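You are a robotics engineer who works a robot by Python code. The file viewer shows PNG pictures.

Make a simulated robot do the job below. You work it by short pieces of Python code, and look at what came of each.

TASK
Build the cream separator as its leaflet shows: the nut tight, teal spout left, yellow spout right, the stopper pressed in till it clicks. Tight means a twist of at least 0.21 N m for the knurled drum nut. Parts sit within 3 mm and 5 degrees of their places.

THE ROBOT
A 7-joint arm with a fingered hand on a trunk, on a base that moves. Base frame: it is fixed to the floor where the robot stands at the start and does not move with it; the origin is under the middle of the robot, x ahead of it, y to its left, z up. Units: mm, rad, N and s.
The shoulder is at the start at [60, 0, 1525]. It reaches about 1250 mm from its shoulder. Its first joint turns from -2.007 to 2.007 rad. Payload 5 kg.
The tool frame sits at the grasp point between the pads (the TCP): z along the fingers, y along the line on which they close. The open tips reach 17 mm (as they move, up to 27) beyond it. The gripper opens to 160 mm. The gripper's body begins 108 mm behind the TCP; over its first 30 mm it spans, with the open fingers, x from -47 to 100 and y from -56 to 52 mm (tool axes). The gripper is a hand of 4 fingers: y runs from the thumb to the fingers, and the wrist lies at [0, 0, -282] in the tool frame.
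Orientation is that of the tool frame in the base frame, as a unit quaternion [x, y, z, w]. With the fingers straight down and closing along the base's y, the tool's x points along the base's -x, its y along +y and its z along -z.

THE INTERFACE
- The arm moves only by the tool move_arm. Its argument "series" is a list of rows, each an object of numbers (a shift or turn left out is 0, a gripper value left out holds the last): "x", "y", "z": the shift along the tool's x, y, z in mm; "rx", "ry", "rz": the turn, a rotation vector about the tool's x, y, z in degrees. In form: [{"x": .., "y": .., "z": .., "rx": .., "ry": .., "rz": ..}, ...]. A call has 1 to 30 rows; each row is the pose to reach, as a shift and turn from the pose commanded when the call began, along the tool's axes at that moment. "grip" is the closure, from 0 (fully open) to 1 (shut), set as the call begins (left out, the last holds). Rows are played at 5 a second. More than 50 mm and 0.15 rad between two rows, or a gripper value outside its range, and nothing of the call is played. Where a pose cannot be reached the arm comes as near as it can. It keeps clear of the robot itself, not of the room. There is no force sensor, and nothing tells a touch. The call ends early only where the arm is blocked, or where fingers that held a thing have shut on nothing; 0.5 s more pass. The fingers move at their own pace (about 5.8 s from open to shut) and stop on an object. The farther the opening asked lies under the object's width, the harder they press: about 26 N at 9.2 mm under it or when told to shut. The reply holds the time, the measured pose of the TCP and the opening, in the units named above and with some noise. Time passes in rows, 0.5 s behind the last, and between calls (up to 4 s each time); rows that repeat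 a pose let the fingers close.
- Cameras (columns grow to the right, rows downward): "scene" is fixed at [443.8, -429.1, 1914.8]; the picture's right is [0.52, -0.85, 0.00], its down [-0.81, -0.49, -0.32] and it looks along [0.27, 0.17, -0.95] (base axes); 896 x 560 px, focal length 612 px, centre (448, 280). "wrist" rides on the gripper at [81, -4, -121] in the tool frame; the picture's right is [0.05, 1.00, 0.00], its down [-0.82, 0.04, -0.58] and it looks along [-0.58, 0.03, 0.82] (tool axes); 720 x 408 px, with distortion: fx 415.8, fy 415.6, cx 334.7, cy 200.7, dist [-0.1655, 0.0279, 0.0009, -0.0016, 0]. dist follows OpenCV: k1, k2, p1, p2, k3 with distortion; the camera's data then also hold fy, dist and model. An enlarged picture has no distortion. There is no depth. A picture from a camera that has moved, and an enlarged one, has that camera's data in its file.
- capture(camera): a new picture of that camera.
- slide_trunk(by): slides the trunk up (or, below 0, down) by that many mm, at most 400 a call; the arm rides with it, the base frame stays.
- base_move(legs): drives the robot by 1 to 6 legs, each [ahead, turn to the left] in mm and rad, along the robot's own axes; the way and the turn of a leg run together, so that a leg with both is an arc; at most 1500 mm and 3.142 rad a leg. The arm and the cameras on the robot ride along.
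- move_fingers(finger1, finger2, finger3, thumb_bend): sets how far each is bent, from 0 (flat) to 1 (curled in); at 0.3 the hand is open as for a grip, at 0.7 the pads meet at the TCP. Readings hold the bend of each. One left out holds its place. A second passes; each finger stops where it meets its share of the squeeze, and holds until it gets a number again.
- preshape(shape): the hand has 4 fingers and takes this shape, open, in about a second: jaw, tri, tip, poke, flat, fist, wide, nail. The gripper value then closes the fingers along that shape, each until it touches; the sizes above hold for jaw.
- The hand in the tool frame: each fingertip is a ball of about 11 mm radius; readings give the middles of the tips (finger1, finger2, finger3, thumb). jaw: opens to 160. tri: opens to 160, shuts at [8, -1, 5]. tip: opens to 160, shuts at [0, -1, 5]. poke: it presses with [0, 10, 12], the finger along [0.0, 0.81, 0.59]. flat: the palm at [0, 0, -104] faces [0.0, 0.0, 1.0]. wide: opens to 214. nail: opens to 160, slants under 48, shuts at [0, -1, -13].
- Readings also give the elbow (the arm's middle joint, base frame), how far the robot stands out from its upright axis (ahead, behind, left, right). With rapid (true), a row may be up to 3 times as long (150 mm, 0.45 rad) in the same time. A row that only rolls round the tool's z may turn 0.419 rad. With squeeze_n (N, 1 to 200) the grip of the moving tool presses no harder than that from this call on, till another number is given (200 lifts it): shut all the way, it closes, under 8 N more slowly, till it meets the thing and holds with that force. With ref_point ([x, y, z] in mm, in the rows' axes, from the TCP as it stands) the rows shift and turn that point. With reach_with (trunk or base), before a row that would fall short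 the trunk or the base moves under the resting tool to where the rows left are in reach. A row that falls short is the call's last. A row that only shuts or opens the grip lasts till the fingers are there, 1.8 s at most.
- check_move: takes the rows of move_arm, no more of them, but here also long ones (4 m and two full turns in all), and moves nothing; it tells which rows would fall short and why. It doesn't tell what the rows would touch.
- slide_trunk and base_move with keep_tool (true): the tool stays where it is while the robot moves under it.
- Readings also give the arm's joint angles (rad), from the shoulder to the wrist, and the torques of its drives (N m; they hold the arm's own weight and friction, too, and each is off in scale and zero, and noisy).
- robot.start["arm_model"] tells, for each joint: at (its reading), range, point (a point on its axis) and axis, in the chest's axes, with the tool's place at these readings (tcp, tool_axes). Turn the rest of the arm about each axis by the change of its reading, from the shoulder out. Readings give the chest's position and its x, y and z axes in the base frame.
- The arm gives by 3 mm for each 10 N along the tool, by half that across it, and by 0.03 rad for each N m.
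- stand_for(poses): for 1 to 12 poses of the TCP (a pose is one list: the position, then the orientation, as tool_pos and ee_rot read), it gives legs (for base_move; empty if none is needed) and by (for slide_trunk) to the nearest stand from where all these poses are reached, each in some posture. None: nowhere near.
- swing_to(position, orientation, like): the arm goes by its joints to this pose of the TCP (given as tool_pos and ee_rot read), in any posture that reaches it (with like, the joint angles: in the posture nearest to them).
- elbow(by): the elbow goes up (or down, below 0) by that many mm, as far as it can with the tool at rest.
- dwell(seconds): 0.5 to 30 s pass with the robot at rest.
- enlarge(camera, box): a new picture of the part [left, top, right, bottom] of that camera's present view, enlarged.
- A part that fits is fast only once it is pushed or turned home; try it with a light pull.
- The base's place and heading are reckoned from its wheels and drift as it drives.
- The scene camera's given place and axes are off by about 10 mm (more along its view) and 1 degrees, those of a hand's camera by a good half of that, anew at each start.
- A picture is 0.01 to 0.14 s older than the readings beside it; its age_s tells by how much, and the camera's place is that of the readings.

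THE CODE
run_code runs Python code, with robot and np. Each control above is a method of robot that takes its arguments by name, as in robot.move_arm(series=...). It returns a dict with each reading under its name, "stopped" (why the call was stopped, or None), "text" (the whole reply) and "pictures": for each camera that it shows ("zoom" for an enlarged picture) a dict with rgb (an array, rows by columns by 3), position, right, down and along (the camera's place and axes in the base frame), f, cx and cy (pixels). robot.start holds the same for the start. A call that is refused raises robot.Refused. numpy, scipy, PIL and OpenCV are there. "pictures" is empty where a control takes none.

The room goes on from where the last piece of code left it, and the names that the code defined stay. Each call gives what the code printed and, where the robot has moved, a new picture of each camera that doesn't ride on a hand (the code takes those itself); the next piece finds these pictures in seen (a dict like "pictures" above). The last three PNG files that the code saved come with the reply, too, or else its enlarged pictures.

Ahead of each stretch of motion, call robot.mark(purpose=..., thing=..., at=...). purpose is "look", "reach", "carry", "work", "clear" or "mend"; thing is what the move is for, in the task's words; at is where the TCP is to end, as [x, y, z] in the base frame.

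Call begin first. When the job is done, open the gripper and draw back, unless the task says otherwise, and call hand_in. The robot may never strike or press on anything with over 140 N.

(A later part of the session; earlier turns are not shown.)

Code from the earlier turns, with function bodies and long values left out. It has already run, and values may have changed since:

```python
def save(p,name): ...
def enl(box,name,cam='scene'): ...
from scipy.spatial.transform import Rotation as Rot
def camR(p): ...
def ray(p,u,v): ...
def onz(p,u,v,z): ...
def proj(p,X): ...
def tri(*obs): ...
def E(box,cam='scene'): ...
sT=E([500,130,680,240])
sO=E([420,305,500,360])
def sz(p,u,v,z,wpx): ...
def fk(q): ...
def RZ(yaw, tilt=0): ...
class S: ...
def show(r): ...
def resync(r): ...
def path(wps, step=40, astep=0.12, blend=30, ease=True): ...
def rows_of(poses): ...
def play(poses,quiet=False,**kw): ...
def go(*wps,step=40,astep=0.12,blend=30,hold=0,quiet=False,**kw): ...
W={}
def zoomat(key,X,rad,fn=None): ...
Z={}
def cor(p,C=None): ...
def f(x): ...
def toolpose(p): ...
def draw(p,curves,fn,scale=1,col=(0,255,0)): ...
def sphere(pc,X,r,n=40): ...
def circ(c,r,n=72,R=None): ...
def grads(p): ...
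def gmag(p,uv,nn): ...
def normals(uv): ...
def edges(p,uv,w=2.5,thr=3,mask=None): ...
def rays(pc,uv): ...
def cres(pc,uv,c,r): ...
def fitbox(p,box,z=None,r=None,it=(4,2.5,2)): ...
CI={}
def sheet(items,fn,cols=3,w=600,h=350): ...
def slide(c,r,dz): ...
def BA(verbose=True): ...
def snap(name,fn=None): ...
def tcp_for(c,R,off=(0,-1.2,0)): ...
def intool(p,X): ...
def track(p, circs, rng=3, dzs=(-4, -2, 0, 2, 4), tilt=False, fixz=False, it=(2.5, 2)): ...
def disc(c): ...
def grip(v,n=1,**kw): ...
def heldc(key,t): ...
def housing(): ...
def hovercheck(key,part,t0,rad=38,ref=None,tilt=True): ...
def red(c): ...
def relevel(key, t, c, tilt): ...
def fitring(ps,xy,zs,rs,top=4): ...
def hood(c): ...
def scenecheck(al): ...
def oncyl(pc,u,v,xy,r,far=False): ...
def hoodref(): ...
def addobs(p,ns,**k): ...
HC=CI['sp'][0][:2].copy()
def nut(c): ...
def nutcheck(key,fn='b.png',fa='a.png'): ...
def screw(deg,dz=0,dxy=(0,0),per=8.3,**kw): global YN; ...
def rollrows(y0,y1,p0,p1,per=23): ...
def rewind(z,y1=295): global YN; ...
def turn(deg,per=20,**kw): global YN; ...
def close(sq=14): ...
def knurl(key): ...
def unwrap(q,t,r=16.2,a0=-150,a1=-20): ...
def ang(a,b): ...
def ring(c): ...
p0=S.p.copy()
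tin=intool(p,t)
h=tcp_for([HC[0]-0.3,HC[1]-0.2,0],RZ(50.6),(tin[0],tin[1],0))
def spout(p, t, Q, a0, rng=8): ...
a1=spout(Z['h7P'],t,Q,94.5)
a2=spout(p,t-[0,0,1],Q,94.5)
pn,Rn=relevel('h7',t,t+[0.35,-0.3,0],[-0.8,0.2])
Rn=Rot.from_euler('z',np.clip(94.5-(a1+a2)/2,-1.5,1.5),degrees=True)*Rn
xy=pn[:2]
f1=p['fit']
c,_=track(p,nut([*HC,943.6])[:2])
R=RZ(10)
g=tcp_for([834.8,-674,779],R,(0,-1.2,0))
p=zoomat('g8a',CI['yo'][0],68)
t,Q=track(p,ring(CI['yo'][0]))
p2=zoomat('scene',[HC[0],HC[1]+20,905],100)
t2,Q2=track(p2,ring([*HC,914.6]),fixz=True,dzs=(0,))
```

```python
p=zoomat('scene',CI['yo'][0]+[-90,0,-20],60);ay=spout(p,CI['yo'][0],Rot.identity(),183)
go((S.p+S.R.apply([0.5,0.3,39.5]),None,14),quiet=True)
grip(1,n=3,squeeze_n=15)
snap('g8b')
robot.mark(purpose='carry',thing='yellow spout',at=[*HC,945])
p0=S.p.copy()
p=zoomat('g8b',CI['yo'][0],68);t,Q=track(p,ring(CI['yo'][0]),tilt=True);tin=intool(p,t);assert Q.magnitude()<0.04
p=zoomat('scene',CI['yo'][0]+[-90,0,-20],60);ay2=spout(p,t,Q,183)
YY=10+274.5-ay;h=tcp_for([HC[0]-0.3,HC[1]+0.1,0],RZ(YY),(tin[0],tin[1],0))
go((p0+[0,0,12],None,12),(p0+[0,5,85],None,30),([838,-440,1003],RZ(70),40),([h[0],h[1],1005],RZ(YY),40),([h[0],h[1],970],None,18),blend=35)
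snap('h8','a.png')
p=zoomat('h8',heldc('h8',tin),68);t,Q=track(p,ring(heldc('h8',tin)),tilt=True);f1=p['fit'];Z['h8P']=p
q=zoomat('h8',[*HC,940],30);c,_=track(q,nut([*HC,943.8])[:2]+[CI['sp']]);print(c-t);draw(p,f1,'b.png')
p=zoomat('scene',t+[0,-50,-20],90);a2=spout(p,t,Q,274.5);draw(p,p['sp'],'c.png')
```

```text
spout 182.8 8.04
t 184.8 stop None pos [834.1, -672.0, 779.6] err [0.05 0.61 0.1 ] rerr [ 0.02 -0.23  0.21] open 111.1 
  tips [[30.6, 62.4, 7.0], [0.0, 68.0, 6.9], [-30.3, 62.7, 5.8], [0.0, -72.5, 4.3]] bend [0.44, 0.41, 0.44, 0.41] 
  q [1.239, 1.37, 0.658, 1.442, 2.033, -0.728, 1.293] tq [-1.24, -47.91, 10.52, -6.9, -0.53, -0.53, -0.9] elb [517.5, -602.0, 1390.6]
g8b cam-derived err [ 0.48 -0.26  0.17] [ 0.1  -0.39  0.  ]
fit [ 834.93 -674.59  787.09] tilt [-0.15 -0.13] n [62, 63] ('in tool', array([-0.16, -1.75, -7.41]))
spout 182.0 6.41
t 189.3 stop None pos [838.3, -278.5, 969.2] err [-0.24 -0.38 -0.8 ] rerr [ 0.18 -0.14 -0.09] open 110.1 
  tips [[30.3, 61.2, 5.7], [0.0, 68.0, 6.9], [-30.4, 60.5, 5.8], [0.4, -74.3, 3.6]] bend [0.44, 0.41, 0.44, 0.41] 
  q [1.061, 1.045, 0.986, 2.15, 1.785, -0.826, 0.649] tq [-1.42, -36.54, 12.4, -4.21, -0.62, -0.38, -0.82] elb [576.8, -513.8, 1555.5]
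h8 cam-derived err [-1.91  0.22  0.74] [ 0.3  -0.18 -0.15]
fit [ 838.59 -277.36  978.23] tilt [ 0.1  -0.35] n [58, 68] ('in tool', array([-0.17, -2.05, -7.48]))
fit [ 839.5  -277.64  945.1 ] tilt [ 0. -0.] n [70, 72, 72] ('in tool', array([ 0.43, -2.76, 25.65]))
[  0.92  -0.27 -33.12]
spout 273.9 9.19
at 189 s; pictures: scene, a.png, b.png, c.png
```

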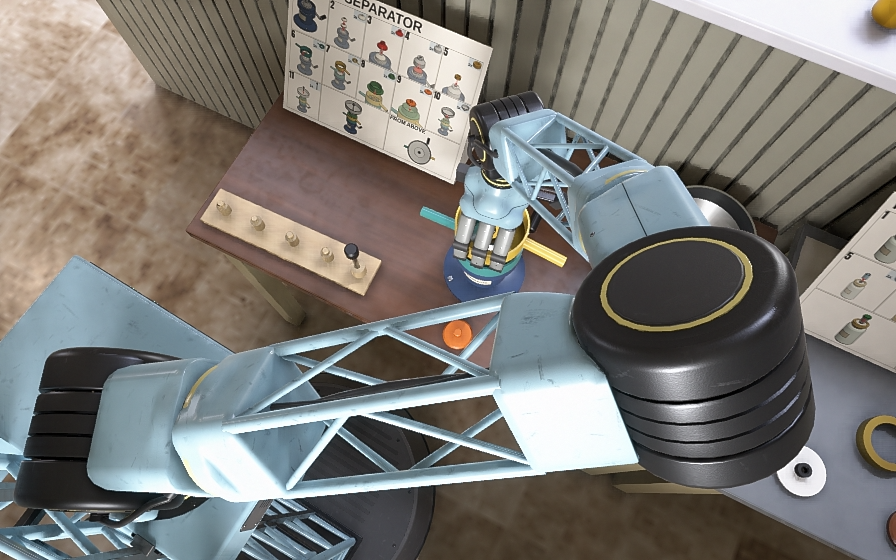

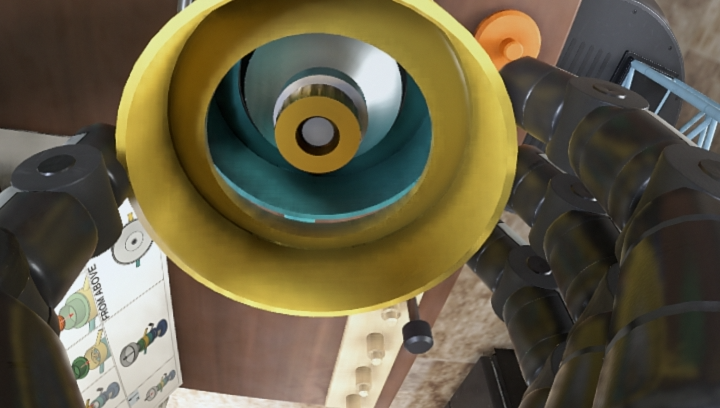

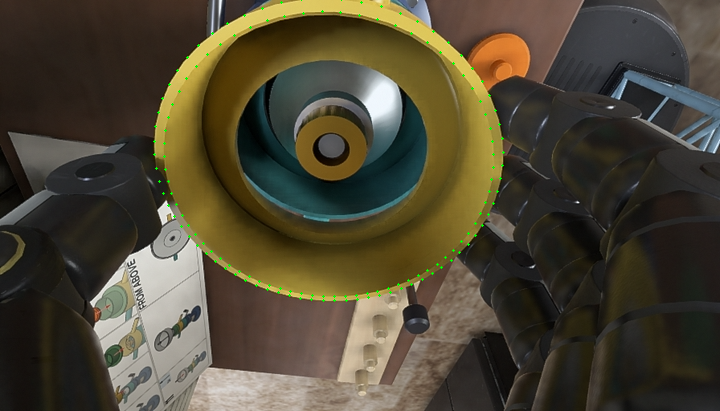

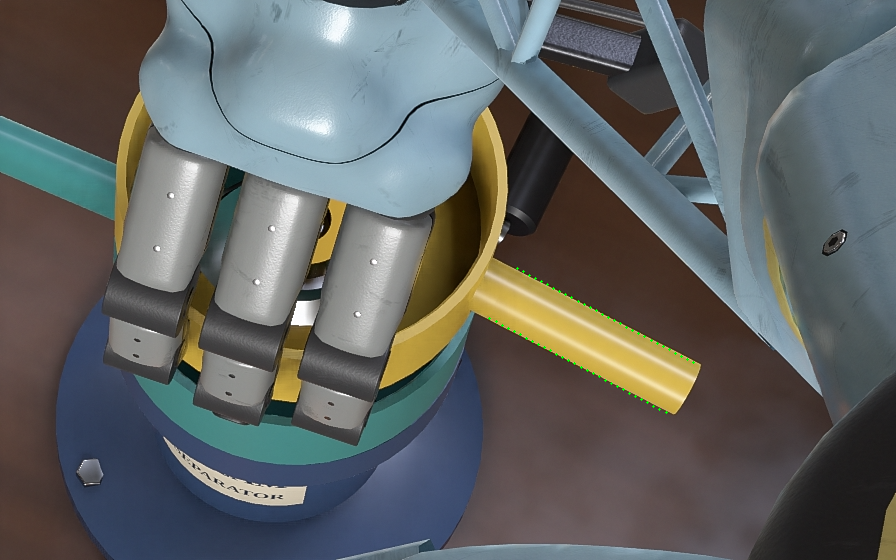

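```python
xy=S.p[:2]+[0.9,0.0];Rn=RZ(YY+0.9)
go(([*xy,956],Rn,8),([*xy,945.0],None,4),blend=0)
snap('h8b','a.png')
p=zoomat('h8b',heldc('h8b',tin),68);t,Q=track(p,ring(heldc('h8b',tin)),tilt=True)
q=zoomat('h8b',[*HC,940],30);c,_=track(q,nut([*HC,943.8])[:2]+[CI['sp']]);print(c-t)
assert abs((t-c)[2]-8.8)<1.2 and Q.magnitude()<0.015
robot.mark(purpose='clear',thing='yellow spout',at=[*xy,1000])
grip(0.10,quiet=True)
def green(c): c=np.array(c,float);return [(c,44.0),(c,40.9),(c-[0,0,32.05],62.04)]
R=RZ(85);g=tcp_for([835.3,-499,777],R,(0,-1.4,0))
robot.mark(purpose='reach',thing='green float chamber',at=g.tolist())
go(([*xy,1003],None,25),([g[0],g[1],995],R,40),(g+[0,0,40],R,32),blend=25)
snap('g9a','a.png')
p=zoomat('g9a',CI['go'][0]-[0,0,10],62);t,Q=track(p,green(CI['go'][0]));draw(p,p['fit'],'b.png');Z['g9aP']=p
p2=zoomat('scene',[HC[0],HC[1],935],110);t2,Q2=track(p2,ring([*HC,952.6]),fixz=True,dzs=(0,));spout(p2,t2,Q2,274.5);s1_=p2['sp'];spout(p2,t2-[0,0,38],Q2,94.5);draw(p2,p2['fit']+p2['sp']+s1_,'c.png')
```

```text
t 190.8 stop None pos [840.6, -276.9, 945.6] err [1.16 1.22 0.6 ] rerr [ 0.09 -0.07 -0.42] open 109.5 
  tips [[30.3, 61.2, 5.7], [-0.5, 69.4, 5.9], [-30.1, 63.2, 5.8], [-0.8, -72.8, 4.3]] bend [0.44, 0.41, 0.44, 0.42] 
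  q [1.035, 1.079, 0.946, 2.135, 1.742, -0.81, 0.661] tq [-1.54, -36.97, 12.25, -3.72, -0.59, -0.44, -0.83] elb [591.7, -513.3, 1539.2]
h8b cam-derived err [ 0.75 -0.11  0.51] [ 0.16 -0.02 -0.39]
fit [ 841.85 -277.71  953.12] tilt [-0.02 -0.19] n [60, 64] ('in tool', array([-0.18, -1.74, -7.61]))
fit [ 841.22 -277.83  943.96] tilt [0. 0.] n [71, 69, 72] ('in tool', array([-0.17, -1.08,  1.56]))
[-0.63 -0.12 -9.16]
t 196.0 stop None pos [834.9, -497.6, 816.2] err [ 0.99  1.28 -0.8 ] rerr [0.01 0.16 0.06] open 143.9 
  tips [[30.1, 83.5, 6.3], [0.3, 83.1, 6.3], [-30.0, 82.2, 5.8], [0.0, -84.3, 4.0]] bend [0.34, 0.34, 0.34, 0.34] 
  q [1.22, 1.297, 0.778, 1.813, 1.719, -0.752, 0.504] tq [-1.65, -43.24, 11.88, -2.95, -0.63, -0.42, -0.87] elb [527.6, -589.4, 1433.2]
g9a cam-derived err [ 0.81  1.81 -0.26] [ 0.17  0.1  -0.02]
fit [ 836.88 -497.7   783.23] tilt [ 0. -0.] n [67, 72, 48] ('in tool', array([ 0.54, -2.27, 33.51]))
fit [ 841.43 -277.59  952.6 ] tilt [-0.  0.] n [71, 71] 
spout 274.3 9.09
spout 94.9 8.24
at 196 s; pictures: scene, a.png, b.png, c.png
```

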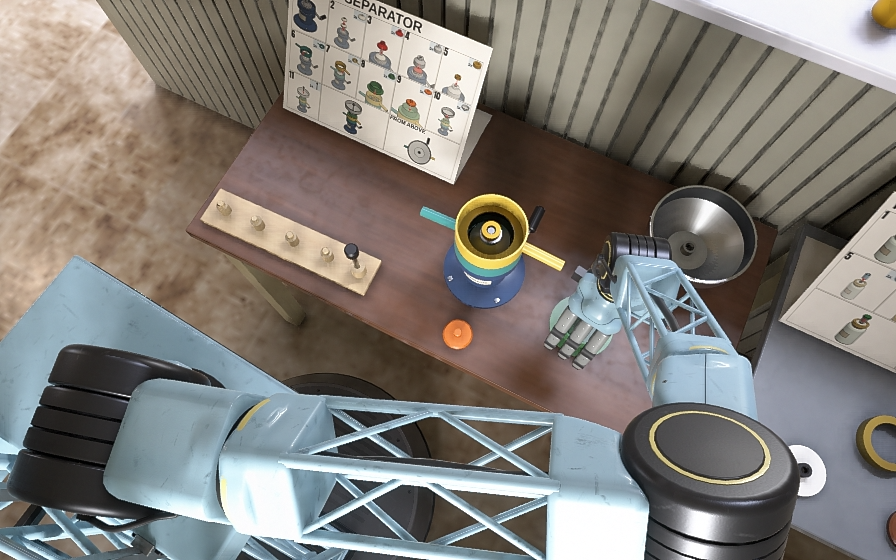

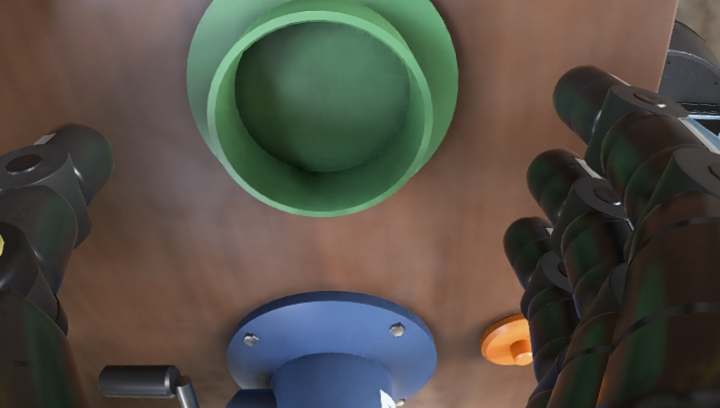

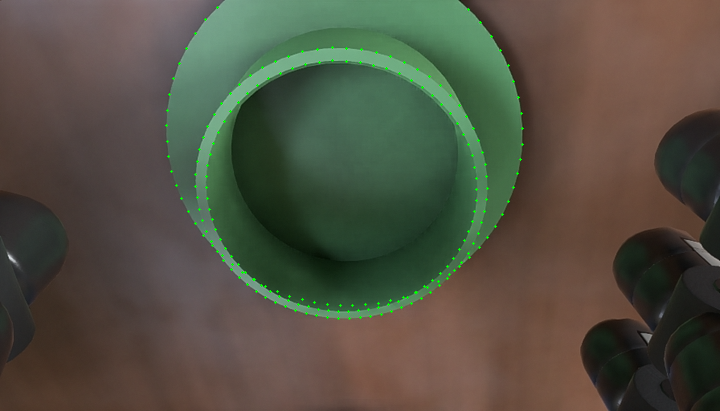

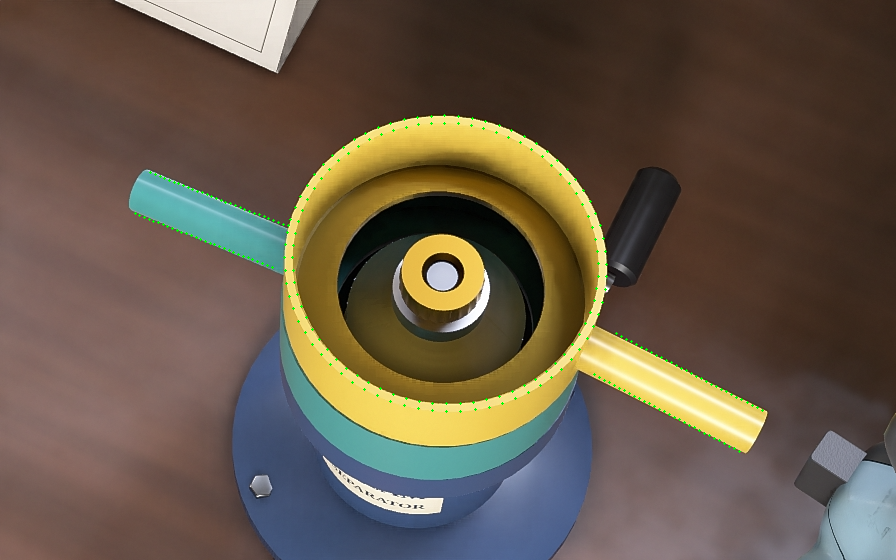

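```python
q=E([530,225,690,385]);q['key']='scene';save(q,'a.png')
for z in (950,1000,1030,1060,1100): print(onz(cor(p2),828,462,z))
```

```text
[ 845.39 -441.53  950.  ]
[ 824.07 -440.76 1000.  ]
[ 811.28 -440.29 1030.  ]
[ 798.49 -439.82 1060.  ]
[ 781.43 -439.2  1100.  ]
at 196 s; pictures: a.png
```

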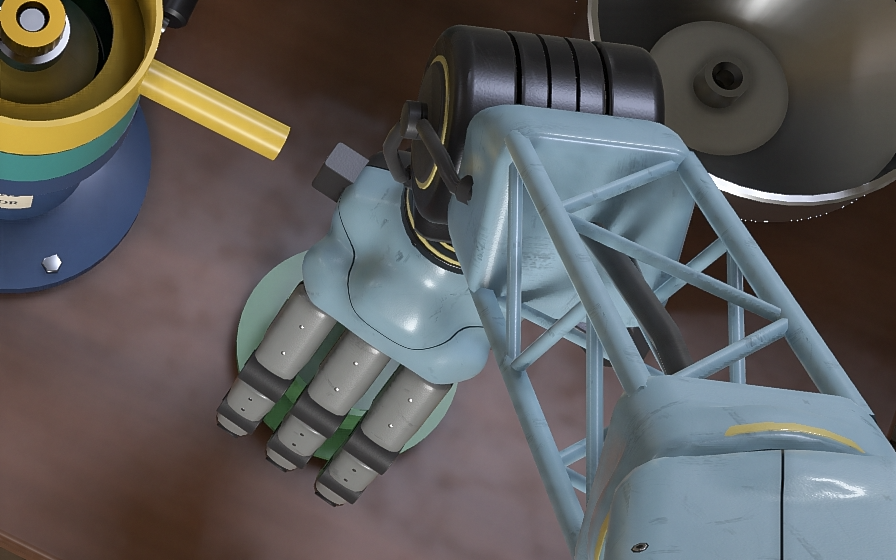

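```python
go((S.p+S.R.apply([0.5,-0.5,40]),None,14),grip=1,squeeze_n=14,hold=9)
snap('g9b')
robot.mark(purpose='carry',thing='green float chamber',at=[*HC,982])
p0=S.p.copy()
p=zoomat('g9b',CI['go'][0]-[0,0,10],62);t,Q=track(p,green(CI['go'][0]),tilt=True);tin=intool(p,t);assert Q.magnitude()<0.04
tips=np.array(S.last['fingertips']);assert 100<tips[1,1]-tips[3,1]<110.5
RG=RZ(85);YC=np.array([841.3,-277.6]);h=tcp_for([YC[0]-0.4,YC[1]-0.2,0],RG,(tin[0],tin[1],0))
go((p0+[0,0,12],None,12),(p0+[0,0,240],None,35),([h[0],h[1],1020],RG,40),([h[0],h[1],1000],None,14),blend=28)
snap('h9','a.png')
p=zoomat('h9',heldc('h9',tin)-[0,0,10],66);t,Q=track(p,green(heldc('h9',tin)),tilt=True);draw(p,p['fit'],'b.png')
p=zoomat('scene',[*HC,970],80);t2,_=track(p,green(t),fixz=True,dzs=(0,));draw(p,p['fit']+[(proj(cor(p),circ([*YC,952.6],62)),(255,0,0))],'c.png')
print(YC-t[:2],YC-t2[:2])
```

```text
t 199.0 stop None pos [835.2, -498.0, 775.8] err [ 0.84  1.42 -1.2 ] rerr [0.01 0.16 0.06] open 79.4 
  tips [[29.9, 41.5, 5.8], [0.3, 50.6, 6.2], [-30.0, 40.2, 6.0], [-0.4, -60.2, 4.2]] bend [0.55, 0.5, 0.55, 0.47] 
  q [1.194, 1.354, 0.737, 1.77, 1.677, -0.721, 0.522] tq [-1.57, -43.48, 11.73, -2.69, -0.65, -0.38, -0.84] elb [537.5, -585.5, 1404.0]
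g9b cam-derived err [-1.65  1.1  -0.8 ] [ 0.15  0.15 -0.03]
fit [ 836.74 -498.31  783.7 ] tilt [-0.08  0.03] n [69, 62, 25] ('in tool', array([-0.38, -3.99, -7.51]))
Traceback (most recent call last):
  File "code67", line 7, in <module>
    tips=np.array(S.last['fingertips']);assert 100<tips[1,1]-tips[3,1]<110.5
                                               ^^^^^^^^^^^^^^^^^^^^^^^^^^^^^
AssertionError
at 199 s; pictures: scene, 341_zoom.png
```

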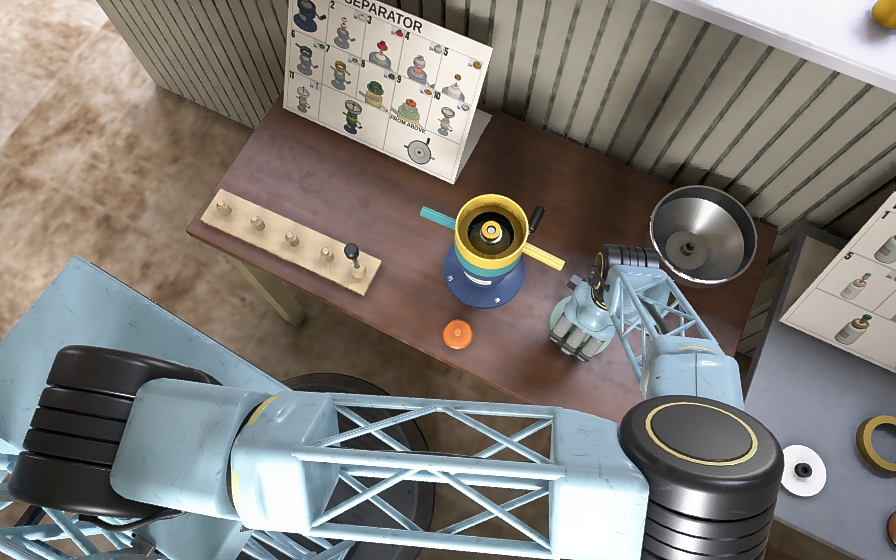

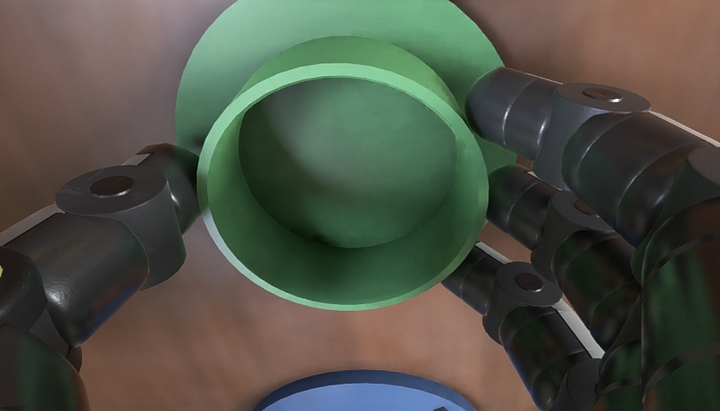

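```python
grip(1,n=2,squeeze_n=14)
snap('g9c');p=zoomat('g9c',CI['go'][0]-[0,0,10],62);t,Q=track(p,green(CI['go'][0]),tilt=True);tin=intool(p,t);assert Q.magnitude()<0.04
tips=np.array(S.last['fingertips']);assert 100<tips[1,1]-tips[3,1]<110
RG=RZ(85);YC=np.array([841.3,-277.6]);h=tcp_for([YC[0]-0.4,YC[1]-0.2,0],RG,(tin[0],tin[1],0))
go((p0+[0,0,12],None,12),(p0+[0,0,240],None,35),([h[0],h[1],1020],RG,40),([h[0],h[1],1000],None,14),blend=28)
snap('h9','a.png')
p=zoomat('h9',heldc('h9',tin)-[0,0,10],66);t,Q=track(p,green(heldc('h9',tin)),tilt=True);draw(p,p['fit'],'b.png')
p=zoomat('scene',[*HC,970],80);t2,_=track(p,green(t),fixz=True,dzs=(0,));draw(p,p['fit']+[(proj(cor(p),circ([*YC,952.6],62)),(255,0,0))],'c.png')
print(YC-t[:2],YC-t2[:2])
```

```text
t 200.0 stop None pos [835.3, -497.9, 775.8] err [ 0.94  1.52 -1.2 ] rerr [0.09 0.24 0.06] open 75.5 
  tips [[30.5, 37.6, 6.7], [-0.1, 49.2, 5.6], [-29.8, 38.9, 5.9], [0.2, -57.4, 4.3]] bend [0.56, 0.51, 0.56, 0.48] 
  q [1.194, 1.354, 0.737, 1.77, 1.677, -0.723, 0.522] tq [-1.77, -43.52, 11.78, -3.15, -0.48, -0.56, -0.89] elb [537.5, -585.5, 1404.0]
g9c cam-derived err [-1.63  1.12 -0.79] [ 0.15  0.19 -0.04]
fit [ 836.76 -498.2   783.71] tilt [-0.1  -0.03] n [67, 61, 21] ('in tool', array([-0.47, -3.98, -7.51]))
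t 203.7 stop None pos [838.0, -277.2, 998.8] err [ 1.11  0.72 -1.2 ] rerr [0.01 0.16 0.06] open 75.4 
  tips [[30.2, 36.3, 6.4], [-0.1, 49.2, 5.6], [-29.8, 38.9, 5.9], [0.2, -57.4, 4.3]] bend [0.57, 0.51, 0.56, 0.48] 
  q [1.059, 0.972, 0.995, 2.157, 1.881, -0.813, 0.881] tq [-1.33, -35.52, 11.91, -4.8, -0.66, -0.37, -0.83] elb [568.3, -495.6, 1585.4]
h9 cam-derived err [ 0.03  0.62 -2.05] [ 0.11  0.18 -0.01]
fit [ 841.13 -277.21 1005.38] tilt [-0.21 -0.06] n [64, 57, 22] ('in tool', array([-0.46, -4.16, -7.45]))
fit [ 842.02 -276.74 1005.38] tilt [-0. -0.] n [23, 25, 29] 
[ 0.17 -0.39] [-0.72 -0.86]
at 204 s; pictures: scene, a.png, b.png, c.png
```

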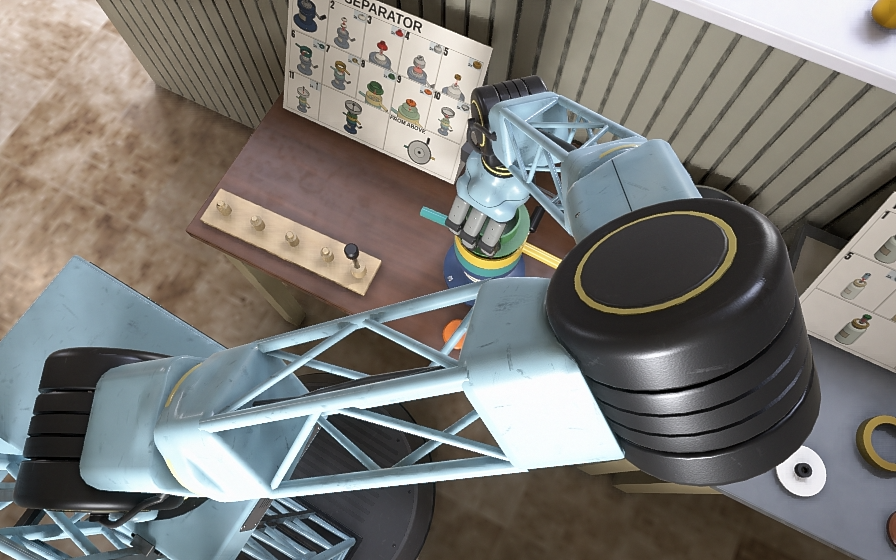

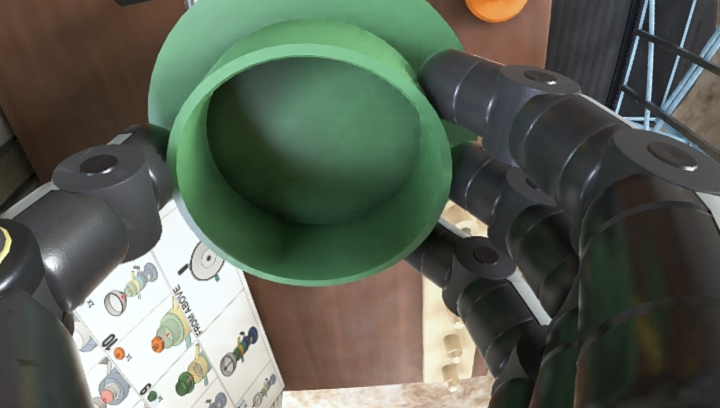

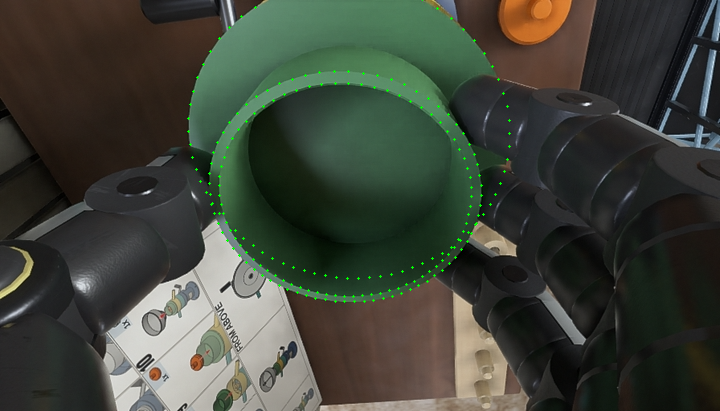

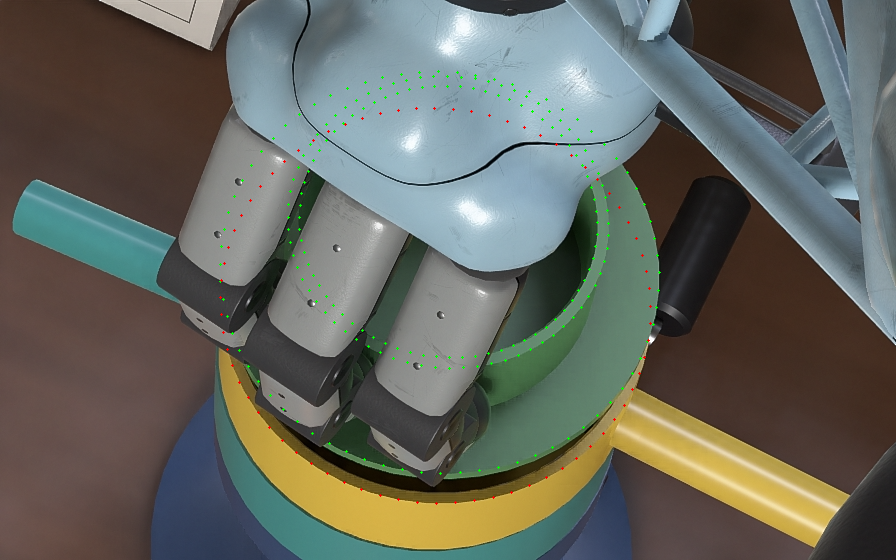

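```python
xy=S.p[:2]+[-0.4,-0.5]
go(([*xy,993],None,6),([*xy,980.8],None,4),blend=0)
snap('h9b')
p=zoomat('h9b',heldc('h9b',tin)-[0,0,10],66);t,Q=track(p,green(heldc('h9b',tin)),tilt=True);draw(p,p['fit'],'b.png')
print('floor',fitring([p],t[:2],np.arange(950,965,.5),[40.9]))
p=zoomat('scene',[*HC,965],80);t2,_=track(p,green(t),fixz=True,dzs=(0,));save(p,'c.png')
print('float rim',fitring([sO,Z['p1O'],Z['h6F']],CI['ff'][0][:2],np.arange(742,753,.5),np.arange(28,31,.25),5))
print('knob',fitring([sO,Z['p1O'],Z['h6F']],CI['ff'][0][:2],np.arange(760,766,.5),np.arange(7.4,9,.2),3))
```

```text
t 205.1 stop None pos [838.0, -278.1, 981.3] err [1.51 0.32 0.5 ] rerr [0.09 0.24 0.06] open 75.4 
  tips [[30.2, 36.3, 6.4], [-0.1, 49.2, 5.6], [-29.9, 37.5, 5.9], [0.2, -57.4, 4.3]] bend [0.57, 0.51, 0.56, 0.48] 
  q [1.042, 0.993, 0.962, 2.154, 1.847, -0.796, 0.904] tq [-0.88, -35.4, 11.36, -4.21, -0.44, -0.47, -0.88] elb [577.7, -498.0, 1576.7]
h9b cam-derived err [0.48 1.08 0.62] [ 0.09  0.2  -0.01]
fit [ 841.19 -277.28  989.01] tilt [-0.21 -0.01] n [61, 58, 20] ('in tool', array([-0.44, -4.17, -7.61]))
floor [(np.float64(1.86), 955.0, 40.9), (np.float64(1.84), 955.5, 40.9), (np.float64(1.75), 954.5, 40.9), (np.float64(1.7), 956.0, 40.9)]
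fit [ 840.61 -277.66  989.01] tilt [-0. -0.] n [23, 23, 24] 
float rim [(np.float64(4.33), 749.5, 29.0), (np.float64(4.2), 750.0, 29.0), (np.float64(4.07), 749.0, 29.0), (np.float64(3.91), 749.5, 29.25), (np.float64(3.67), 750.0, 29.25)]
knob [(np.float64(3.39), 764.0, 8.0), (np.float64(3.19), 764.0, 8.200000000000001), (np.float64(3.18), 764.5, 8.0)]
at 205 s; pictures: scene, b.png, c.png
```

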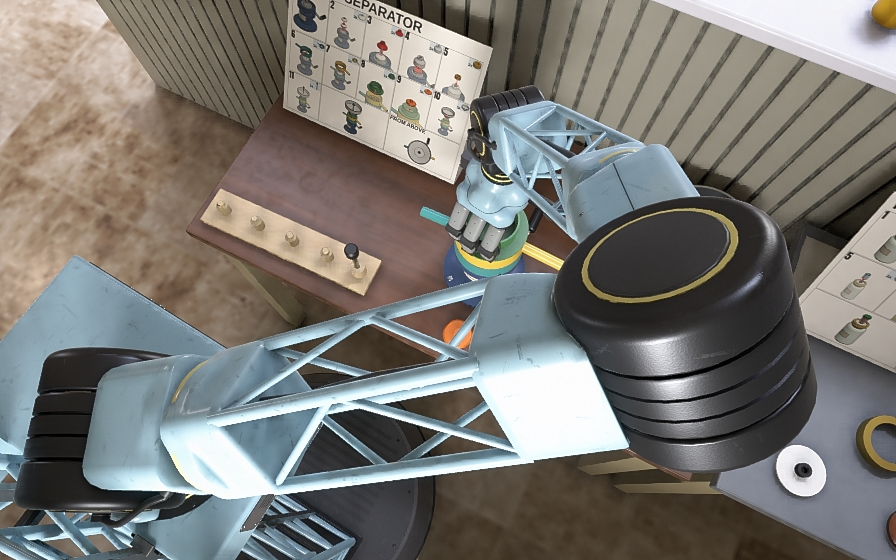

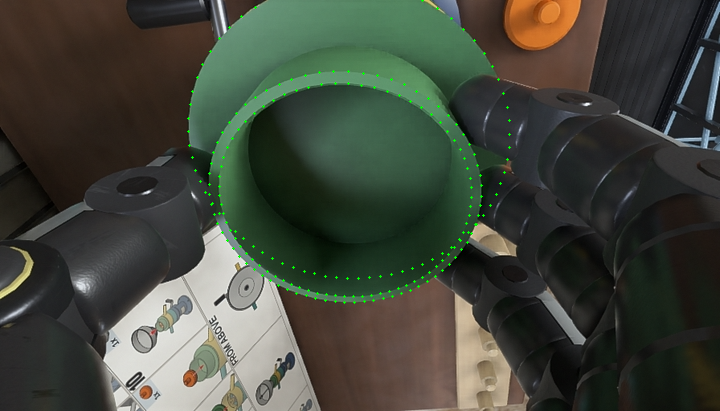

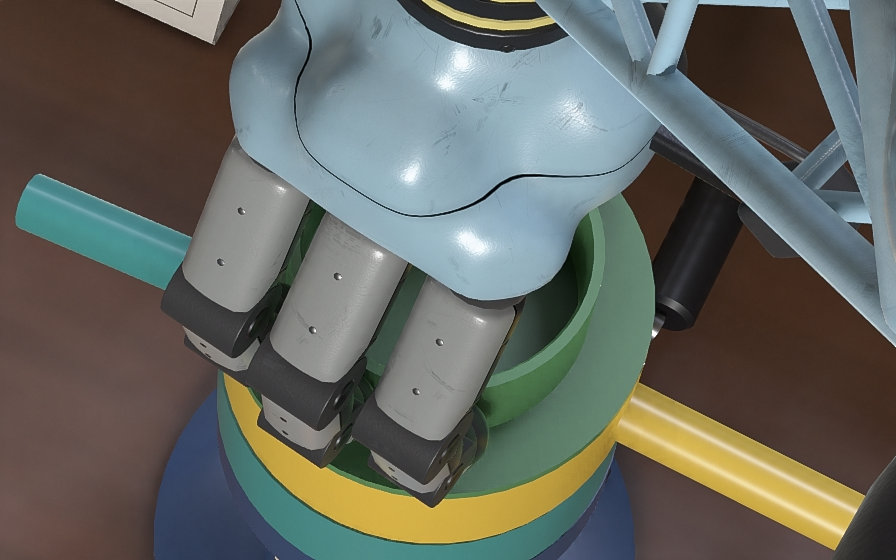

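```python
def onx(p,u,v,x):
    tp,tR=toolpose(p);o,d=ray(cor(p),u,v);o=tR.inv().apply(o-tp);d=tR.inv().apply(d);return o+d*(x-o[0])/d[0]
p=W['g6c'];print(p['tips'])
for n,uv,x in(('thIP',(193,162),13),('thIP out',(146,172),12.5),('thIP in',(241,168),12.5),('thMCP',(30,245),16),('fDIP',(461,173),11),('fDIP out',(503,180),10.5),('fPIP',(573,266),13),('fPIP out',(625,280),12.5)): print(n,onx(p,*uv,x))
p=W['g7a'];print(p['tips'])
for n,uv,x in(('thIP',(30,163),13),('f1DIP',(652,100),41)): print(n,onx(p,*uv,x))
p=W['h7'];print(p['tips'])
for n,uv,x in(('thIP',(52,166),13),('f1DIP',(611,92),41)): print(n,onx(p,*uv,x))
p=W['p2'];print(p['meas'][0])
for n,uv,x in(('thIP',(22,161),13),('f1DIP',(655,98),41),('f1PIP',(712,168),43)): print(n,onx(p,*uv,x))
```

```text
[[ 29.6 106.8  -1.8]
 [  0.1  23.    5.5]
 [-29.3 106.7  -2.1]
 [ -0.5 -24.1   3.7]]
thIP [ 13.   -35.45 -17.58]
thIP out [ 12.5  -47.01 -22.77]
thIP in [ 12.5  -21.93 -18.93]
thMCP [ 16.   -58.7  -57.23]
fDIP [ 11.    39.69 -13.55]
fDIP out [ 10.5   52.11 -15.3 ]
fPIP [ 13.    55.17 -53.29]
fPIP out [ 12.5   66.92 -57.07]
[[ 29.4  82.3   6.1]
 [  0.6  82.1   6.4]
 [-30.3  81.9   6.2]
 [ -0.2 -84.2   3.8]]
thIP [ 13.   -83.64 -20.81]
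f1DIP [ 41.    85.41 -20.14]
[[ 30.   62.2   5.8]
 [ -0.2  69.9   5.7]
 [-29.9  63.7   6.5]
 [ -0.5 -73.7   3.4]]
thIP [ 13.   -75.51 -22.08]
f1DIP [ 41.    73.31 -18.33]
[ 740.1 -399.  1101.7]
thIP [ 13.   -85.79 -20.04]
f1DIP [ 41.    88.01 -18.94]
f1PIP [ 43.    69.21 -60.33]
at 205 s; pictures: none, as the robot has not moved
```

```python
robot.mark(purpose='clear',thing='green float chamber',at=[*xy,1025])
grip(0.32,quiet=True)
def flo(c): c=np.array(c,float);return [(c,26.0),(c+[0,0,12.96],6.52),(c-[0,0,3],29.0)]
TX3=Rot.from_euler('x',-3,degrees=True)
R=RZ(30)*TX3;g=tcp_for([696.4,-301.4,769.3],RZ(30),(0,-0.3,0))
go(([*xy,1030],None,25),([765,-290,1030],RZ(65),35),blend=20,quiet=True)
robot.mark(purpose='reach',thing='orange float',at=g.tolist())
r=robot.preshape(shape='tip');S.last=r
snap('f0');p=zoomat('f0',[*HC,975],66);tG,Q=track(p,green([841,-277.5,988.5]),tilt=True);draw(p,p['fit'],'c.png')
go(([g[0]-8,g[1],1020],RZ(38)*TX3,30),(g+[-4,0,110],R,30),(g+[0,0,30],R,22),blend=30,grip=0.79,hold=3)
snap('g10a','a.png')
p=zoomat('g10a',CI['ff'][0],36);t,Q=track(p,flo(CI['ff'][0]));draw(p,p['fit'],'b.png')
```

```text
f0 cam-derived err [-0.38  1.52  1.58] [ 0.01  0.07 -0.13]
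fit [ 840.74 -277.2   989.62] tilt [-0.07 -0.01] n [63, 70, 35] ('in tool', array([-42.55, -64.17,  41.87]))
t 213.2 stop None pos [697.6, -299.0, 799.0] err [ 1.35  2.14 -0.3 ] rerr [0.19 0.07 0.16] open 33.7 
  tips [[30.5, 125.2, -14.6], [-0.4, 27.4, 5.7], [-29.9, 124.0, -14.7], [0.1, -28.8, 4.7]] bend [0.02, 0.62, 0.02, 0.61] 
  q [1.009, 1.192, 0.569, 2.279, 1.216, -0.548, 2.283] tq [-1.35, -37.04, 7.91, 2.35, -0.54, -0.36, -0.82] elb [604.4, -532.2, 1474.2]
g10a cam-derived err [ 1.43  2.07 -0.28] [ 0.14 -0.   -0.  ]
fit [ 697.59 -300.38  752.39] tilt [-0.  0.] n [71, 71, 61] ('in tool', array([ 0.8 , -3.63, 46.51]))
at 213 s; pictures: scene, c.png, a.png, b.png
```

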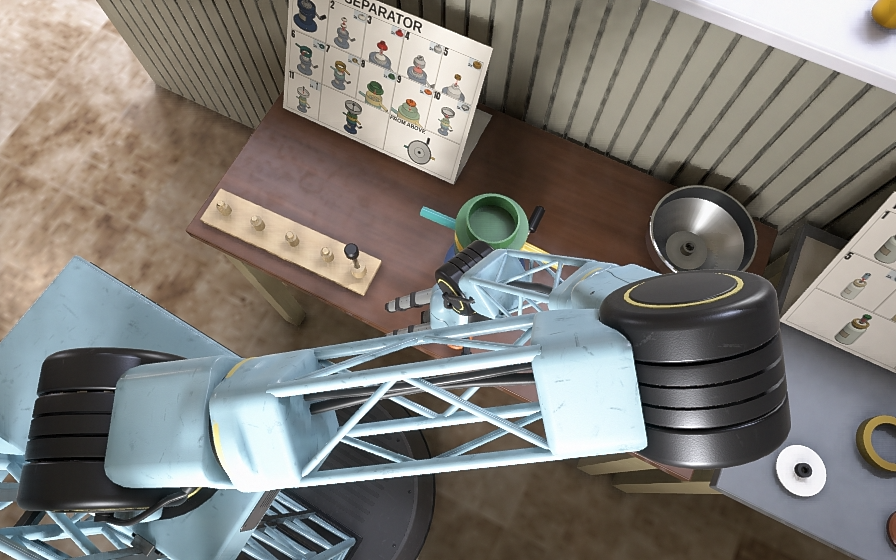

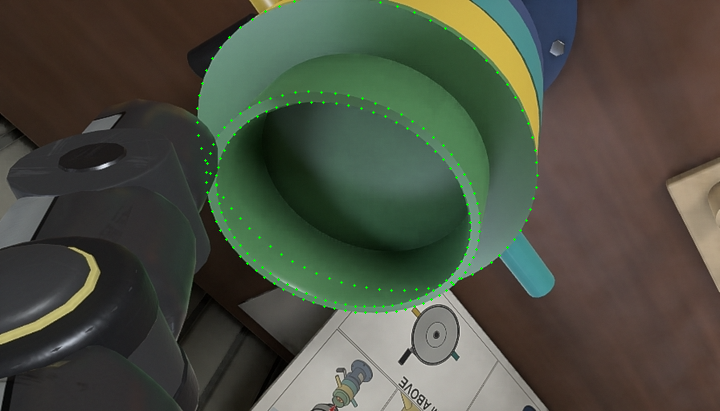

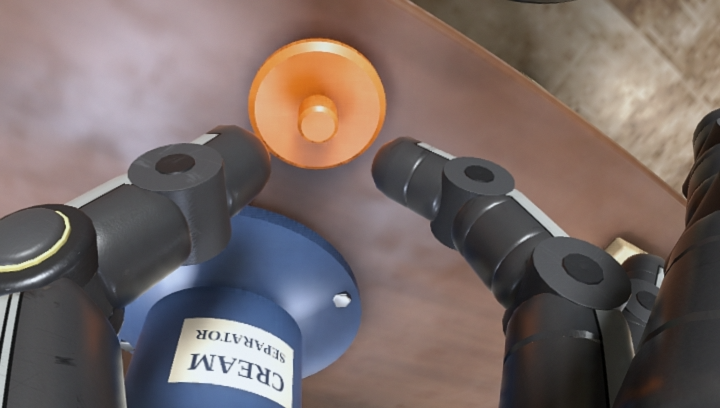

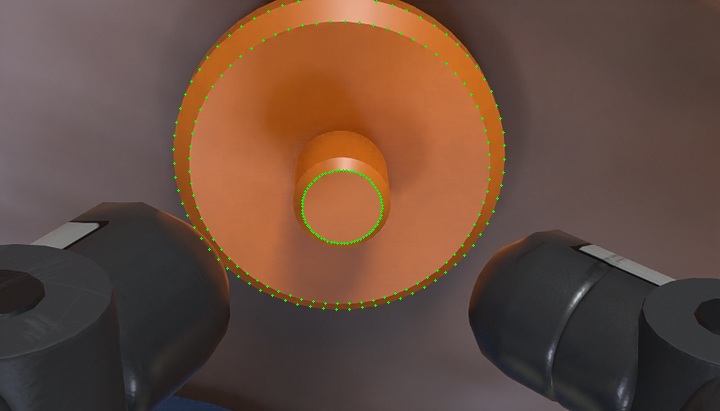

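```python
pn=S.p+S.R.apply(intool(p,t)-[0.1,-0.9,16.4])
go((pn+[0,0,7],None,14),(pn,None,6),blend=0,quiet=True)
snap('g10b');p=zoomat('g10b',CI['ff'][0],36);t,Q=track(p,flo(t))
assert abs(intool(p,t)[2]-16.3)<1.1 and abs(intool(p,t)[0])<1.3
grip(1,n=2,squeeze_n=8)
snap('g10c','a.png');p=zoomat('g10c',CI['ff'][0],36);t,Q=track(p,flo(t),tilt=True);draw(p,p['fit'],'b.png');tin=intool(p,t)
```

```text
g10b cam-derived err [ 0.78  0.75 -1.48] [ 0.02  0.08 -0.  ]
fit [ 697.36 -301.76  751.37] tilt [-0.  0.] n [46, 70, 43] ('in tool', array([-0.32, -1.06, 16.21]))
t 216.1 stop None pos [697.6, -299.5, 770.3] err [1.38 2.99 1.21] rerr [-0.04  0.02  0.02] open 20.4 
  tips [[29.9, 110.0, -3.1], [-0.1, 17.3, 4.2], [-30.1, 110.6, -2.6], [0.0, -22.3, 3.4]] bend [0.14, 0.67, 0.15, 0.64] 
  q [1.007, 1.257, 0.552, 2.243, 1.152, -0.564, 2.314] tq [-1.54, -36.2, 7.42, 2.52, -0.45, -0.31, -0.84] elb [608.7, -537.4, 1445.0]
g10c cam-derived err [0.58 0.7  2.05] [-0.04  0.02  0.05]
fit [ 696.32 -300.71  755.02] tilt [2.97 2.02] n [43, 68, 40] ('in tool', array([-0.14,  0.34, 16.17]))
at 216 s; pictures: scene, a.png, b.png
```

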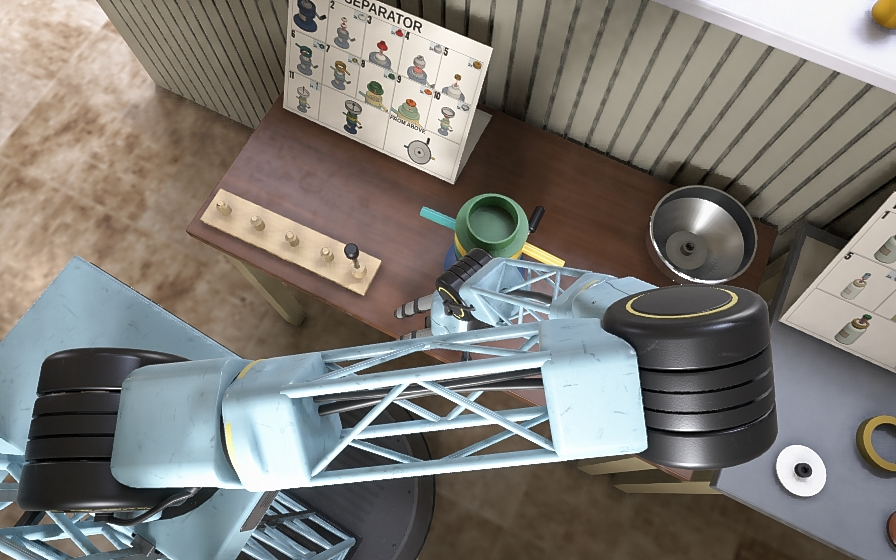

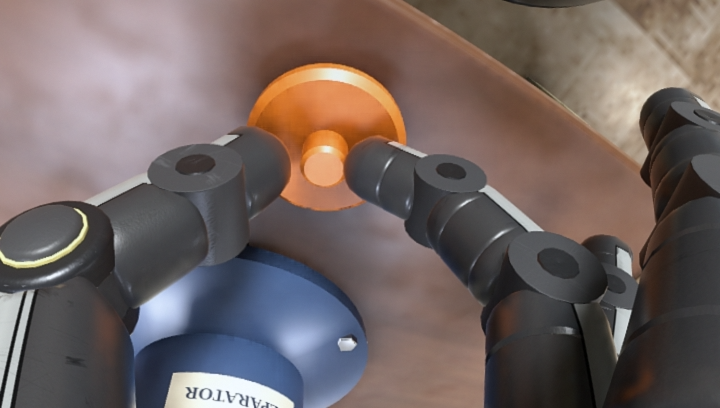

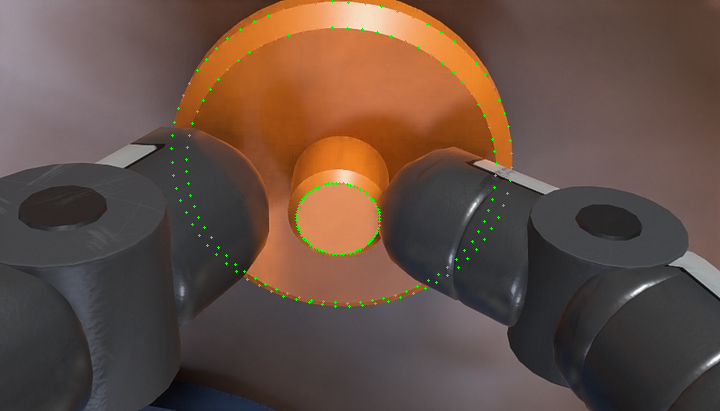

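```python
pn=S.p+[0,0,2.6];TX1=Rot.from_euler('x',-1.5,degrees=True)
play([(pn,RZ(30)*TX1)]*4,grip=1,squeeze_n=8)
snap('g10d','a.png');p=zoomat('g10d',CI['ff'][0],36);t,Q=track(p,flo(t),tilt=True);draw(p,p['fit'],'b.png');tin=intool(p,t)
```

```text
t 217.3 stop None pos [696.9, -301.6, 771.0] err [ 0.68  0.89 -0.69] rerr [0.13 0.11 0.02] open 16.5 
  tips [[30.1, 96.1, 4.4], [0.5, 15.2, 4.9], [-29.8, 96.5, 3.0], [-0.2, -19.9, 2.8]] bend [0.26, 0.69, 0.25, 0.65] 
  q [1.012, 1.262, 0.56, 2.255, 1.11, -0.593, 2.353] tq [-1.65, -37.09, 7.91, 2.85, -0.43, -0.32, -0.86] elb [610.6, -540.4, 1444.7]
g10d cam-derived err [2.05 1.45 0.06] [ 0.18  0.05 -0.02]
fit [ 699.41 -302.98  754.58] tilt [0.15 0.32] n [42, 45, 44] ('in tool', array([-0.  , -2.75, 17.09]))
at 217 s; pictures: scene, a.png, b.png
```

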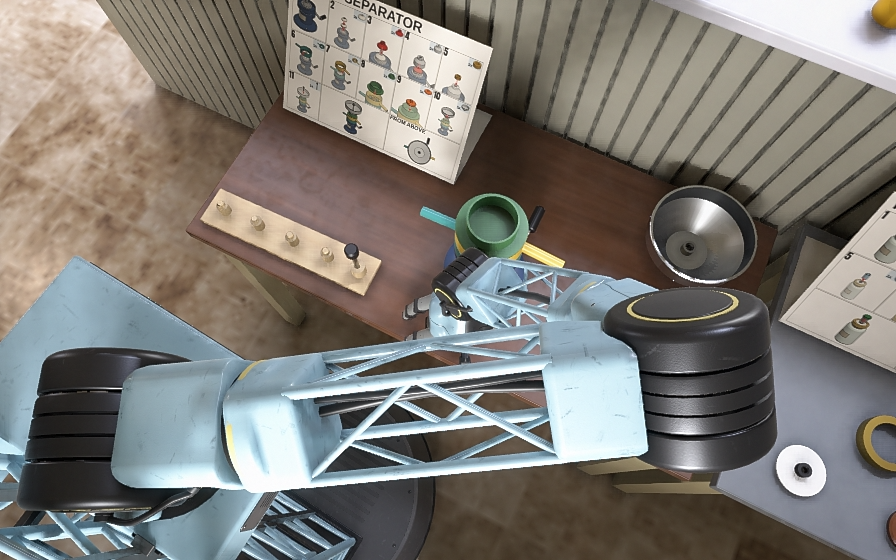

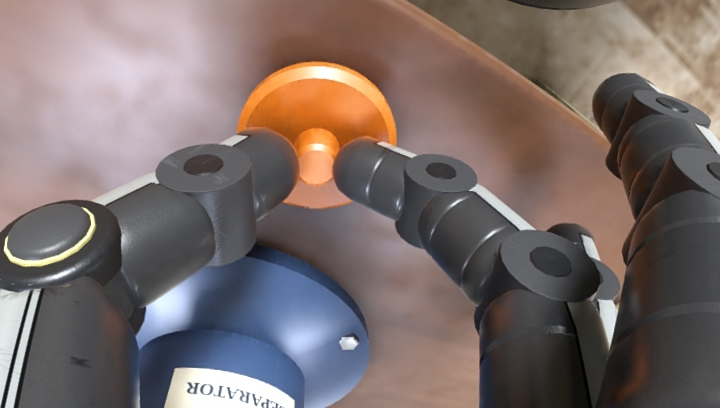

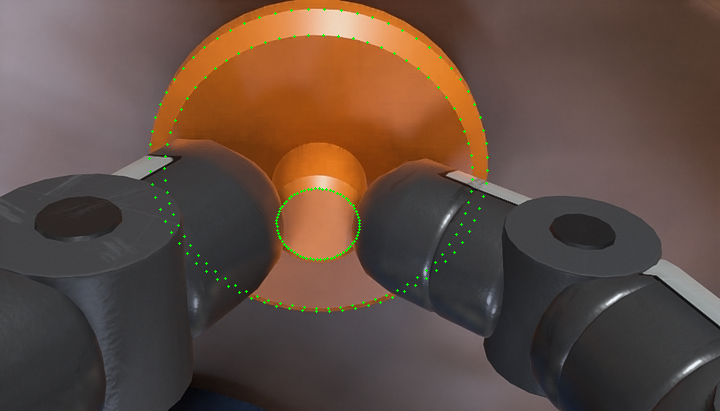

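```python
GC=np.array([840.7,-277.7])
robot.mark(purpose='carry',thing='orange float',at=[*GC,989])
p0=S.p.copy()
go((p0+[0,0,14],None,5),quiet=True)
snap('g10e');p=zoomat('g10e',heldc('g10e',tin),36);t,Q=track(p,flo(heldc('g10e',tin)),tilt=True);draw(p,p['fit'],'b.png');tin=intool(p,t)
assert abs(tin[2]-17)<1.3 and Q.magnitude()<0.09
RF=RZ(45)*TX1;h=tcp_for([GC[0]-0.5,GC[1]-0.5,0],RF,tin)
go((p0+[-4,0,270],None,30),([h[0],h[1],1042],RF,30),([h[0],h[1],1020],None,14),blend=30)
snap('h10','a.png')
p=zoomat('h10',heldc('h10',tin),36);t,Q=track(p,flo(heldc('h10',tin)),tilt=True);draw(p,p['fit'],'b.png');tin=intool(p,t)
p=zoomat('h10',[*GC,978],62);c,_=track(p,green([*GC,988.5]));draw(p,p['fit'],'c.png');print(c-t)
print(fitring([p,Z['g9aP']][:1],c[:2],c[2]-np.arange(28,38,.5),[40.9]),c[2])
for n,uv,x in(('thIP',(204,163),13),('fDIP',(438,171),11)): print(n,onx(W['g10d'],*uv,x))
```

```text
g10e cam-derived err [0.89 1.82 0.27] [ 0.16 -0.06  0.09]
fit [ 698.3  -302.58  768.77] tilt [-0.    0.12] n [39, 44, 36] ('in tool', array([-0.03, -2.73, 17.12]))
t 222.3 stop None pos [839.6, -275.6, 1018.7] err [ 1.04  1.01 -1.3 ] rerr [ 0.16  0.19 -0.33] open 16.4 
  tips [[30.1, 95.0, 3.6], [0.5, 15.2, 4.9], [-30.4, 96.5, 4.1], [-0.2, -19.9, 2.8]] bend [0.26, 0.69, 0.26, 0.66] 
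  q [1.031, 0.892, 0.955, 2.143, 2.035, -0.771, 1.471] tq [-0.93, -35.16, 10.53, -5.79, -0.52, -0.42, -0.79] elb [567.6, -467.5, 1617.6]
h10 cam-derived err [-0.72  0.86 -0.3 ] [ 0.17  0.05 -0.32]
fit [ 839.46 -277.34 1002.58] tilt [-0.07  0.08] n [32, 41, 35] ('in tool', array([-0.  , -2.76, 17.05]))
fit [ 839.55 -277.72  988.53] tilt [-0. -0.] n [36, 50, 31] ('in tool', array([ 0.22, -3.5 , 31.08]))
[  0.09  -0.39 -14.05]
[(np.float64(1.48), 951.0285477755483, 40.9), (np.float64(1.47), 953.0285477755483, 40.9), (np.float64(1.47), 951.5285477755483, 40.9), (np.float64(1.46), 960.5285477755483, 40.9)] 988.5285477755483
thIP [ 13.   -32.29 -17.9 ]
fDIP [ 11.    32.95 -13.13]
at 222 s; pictures: scene, a.png, b.png, c.png
```

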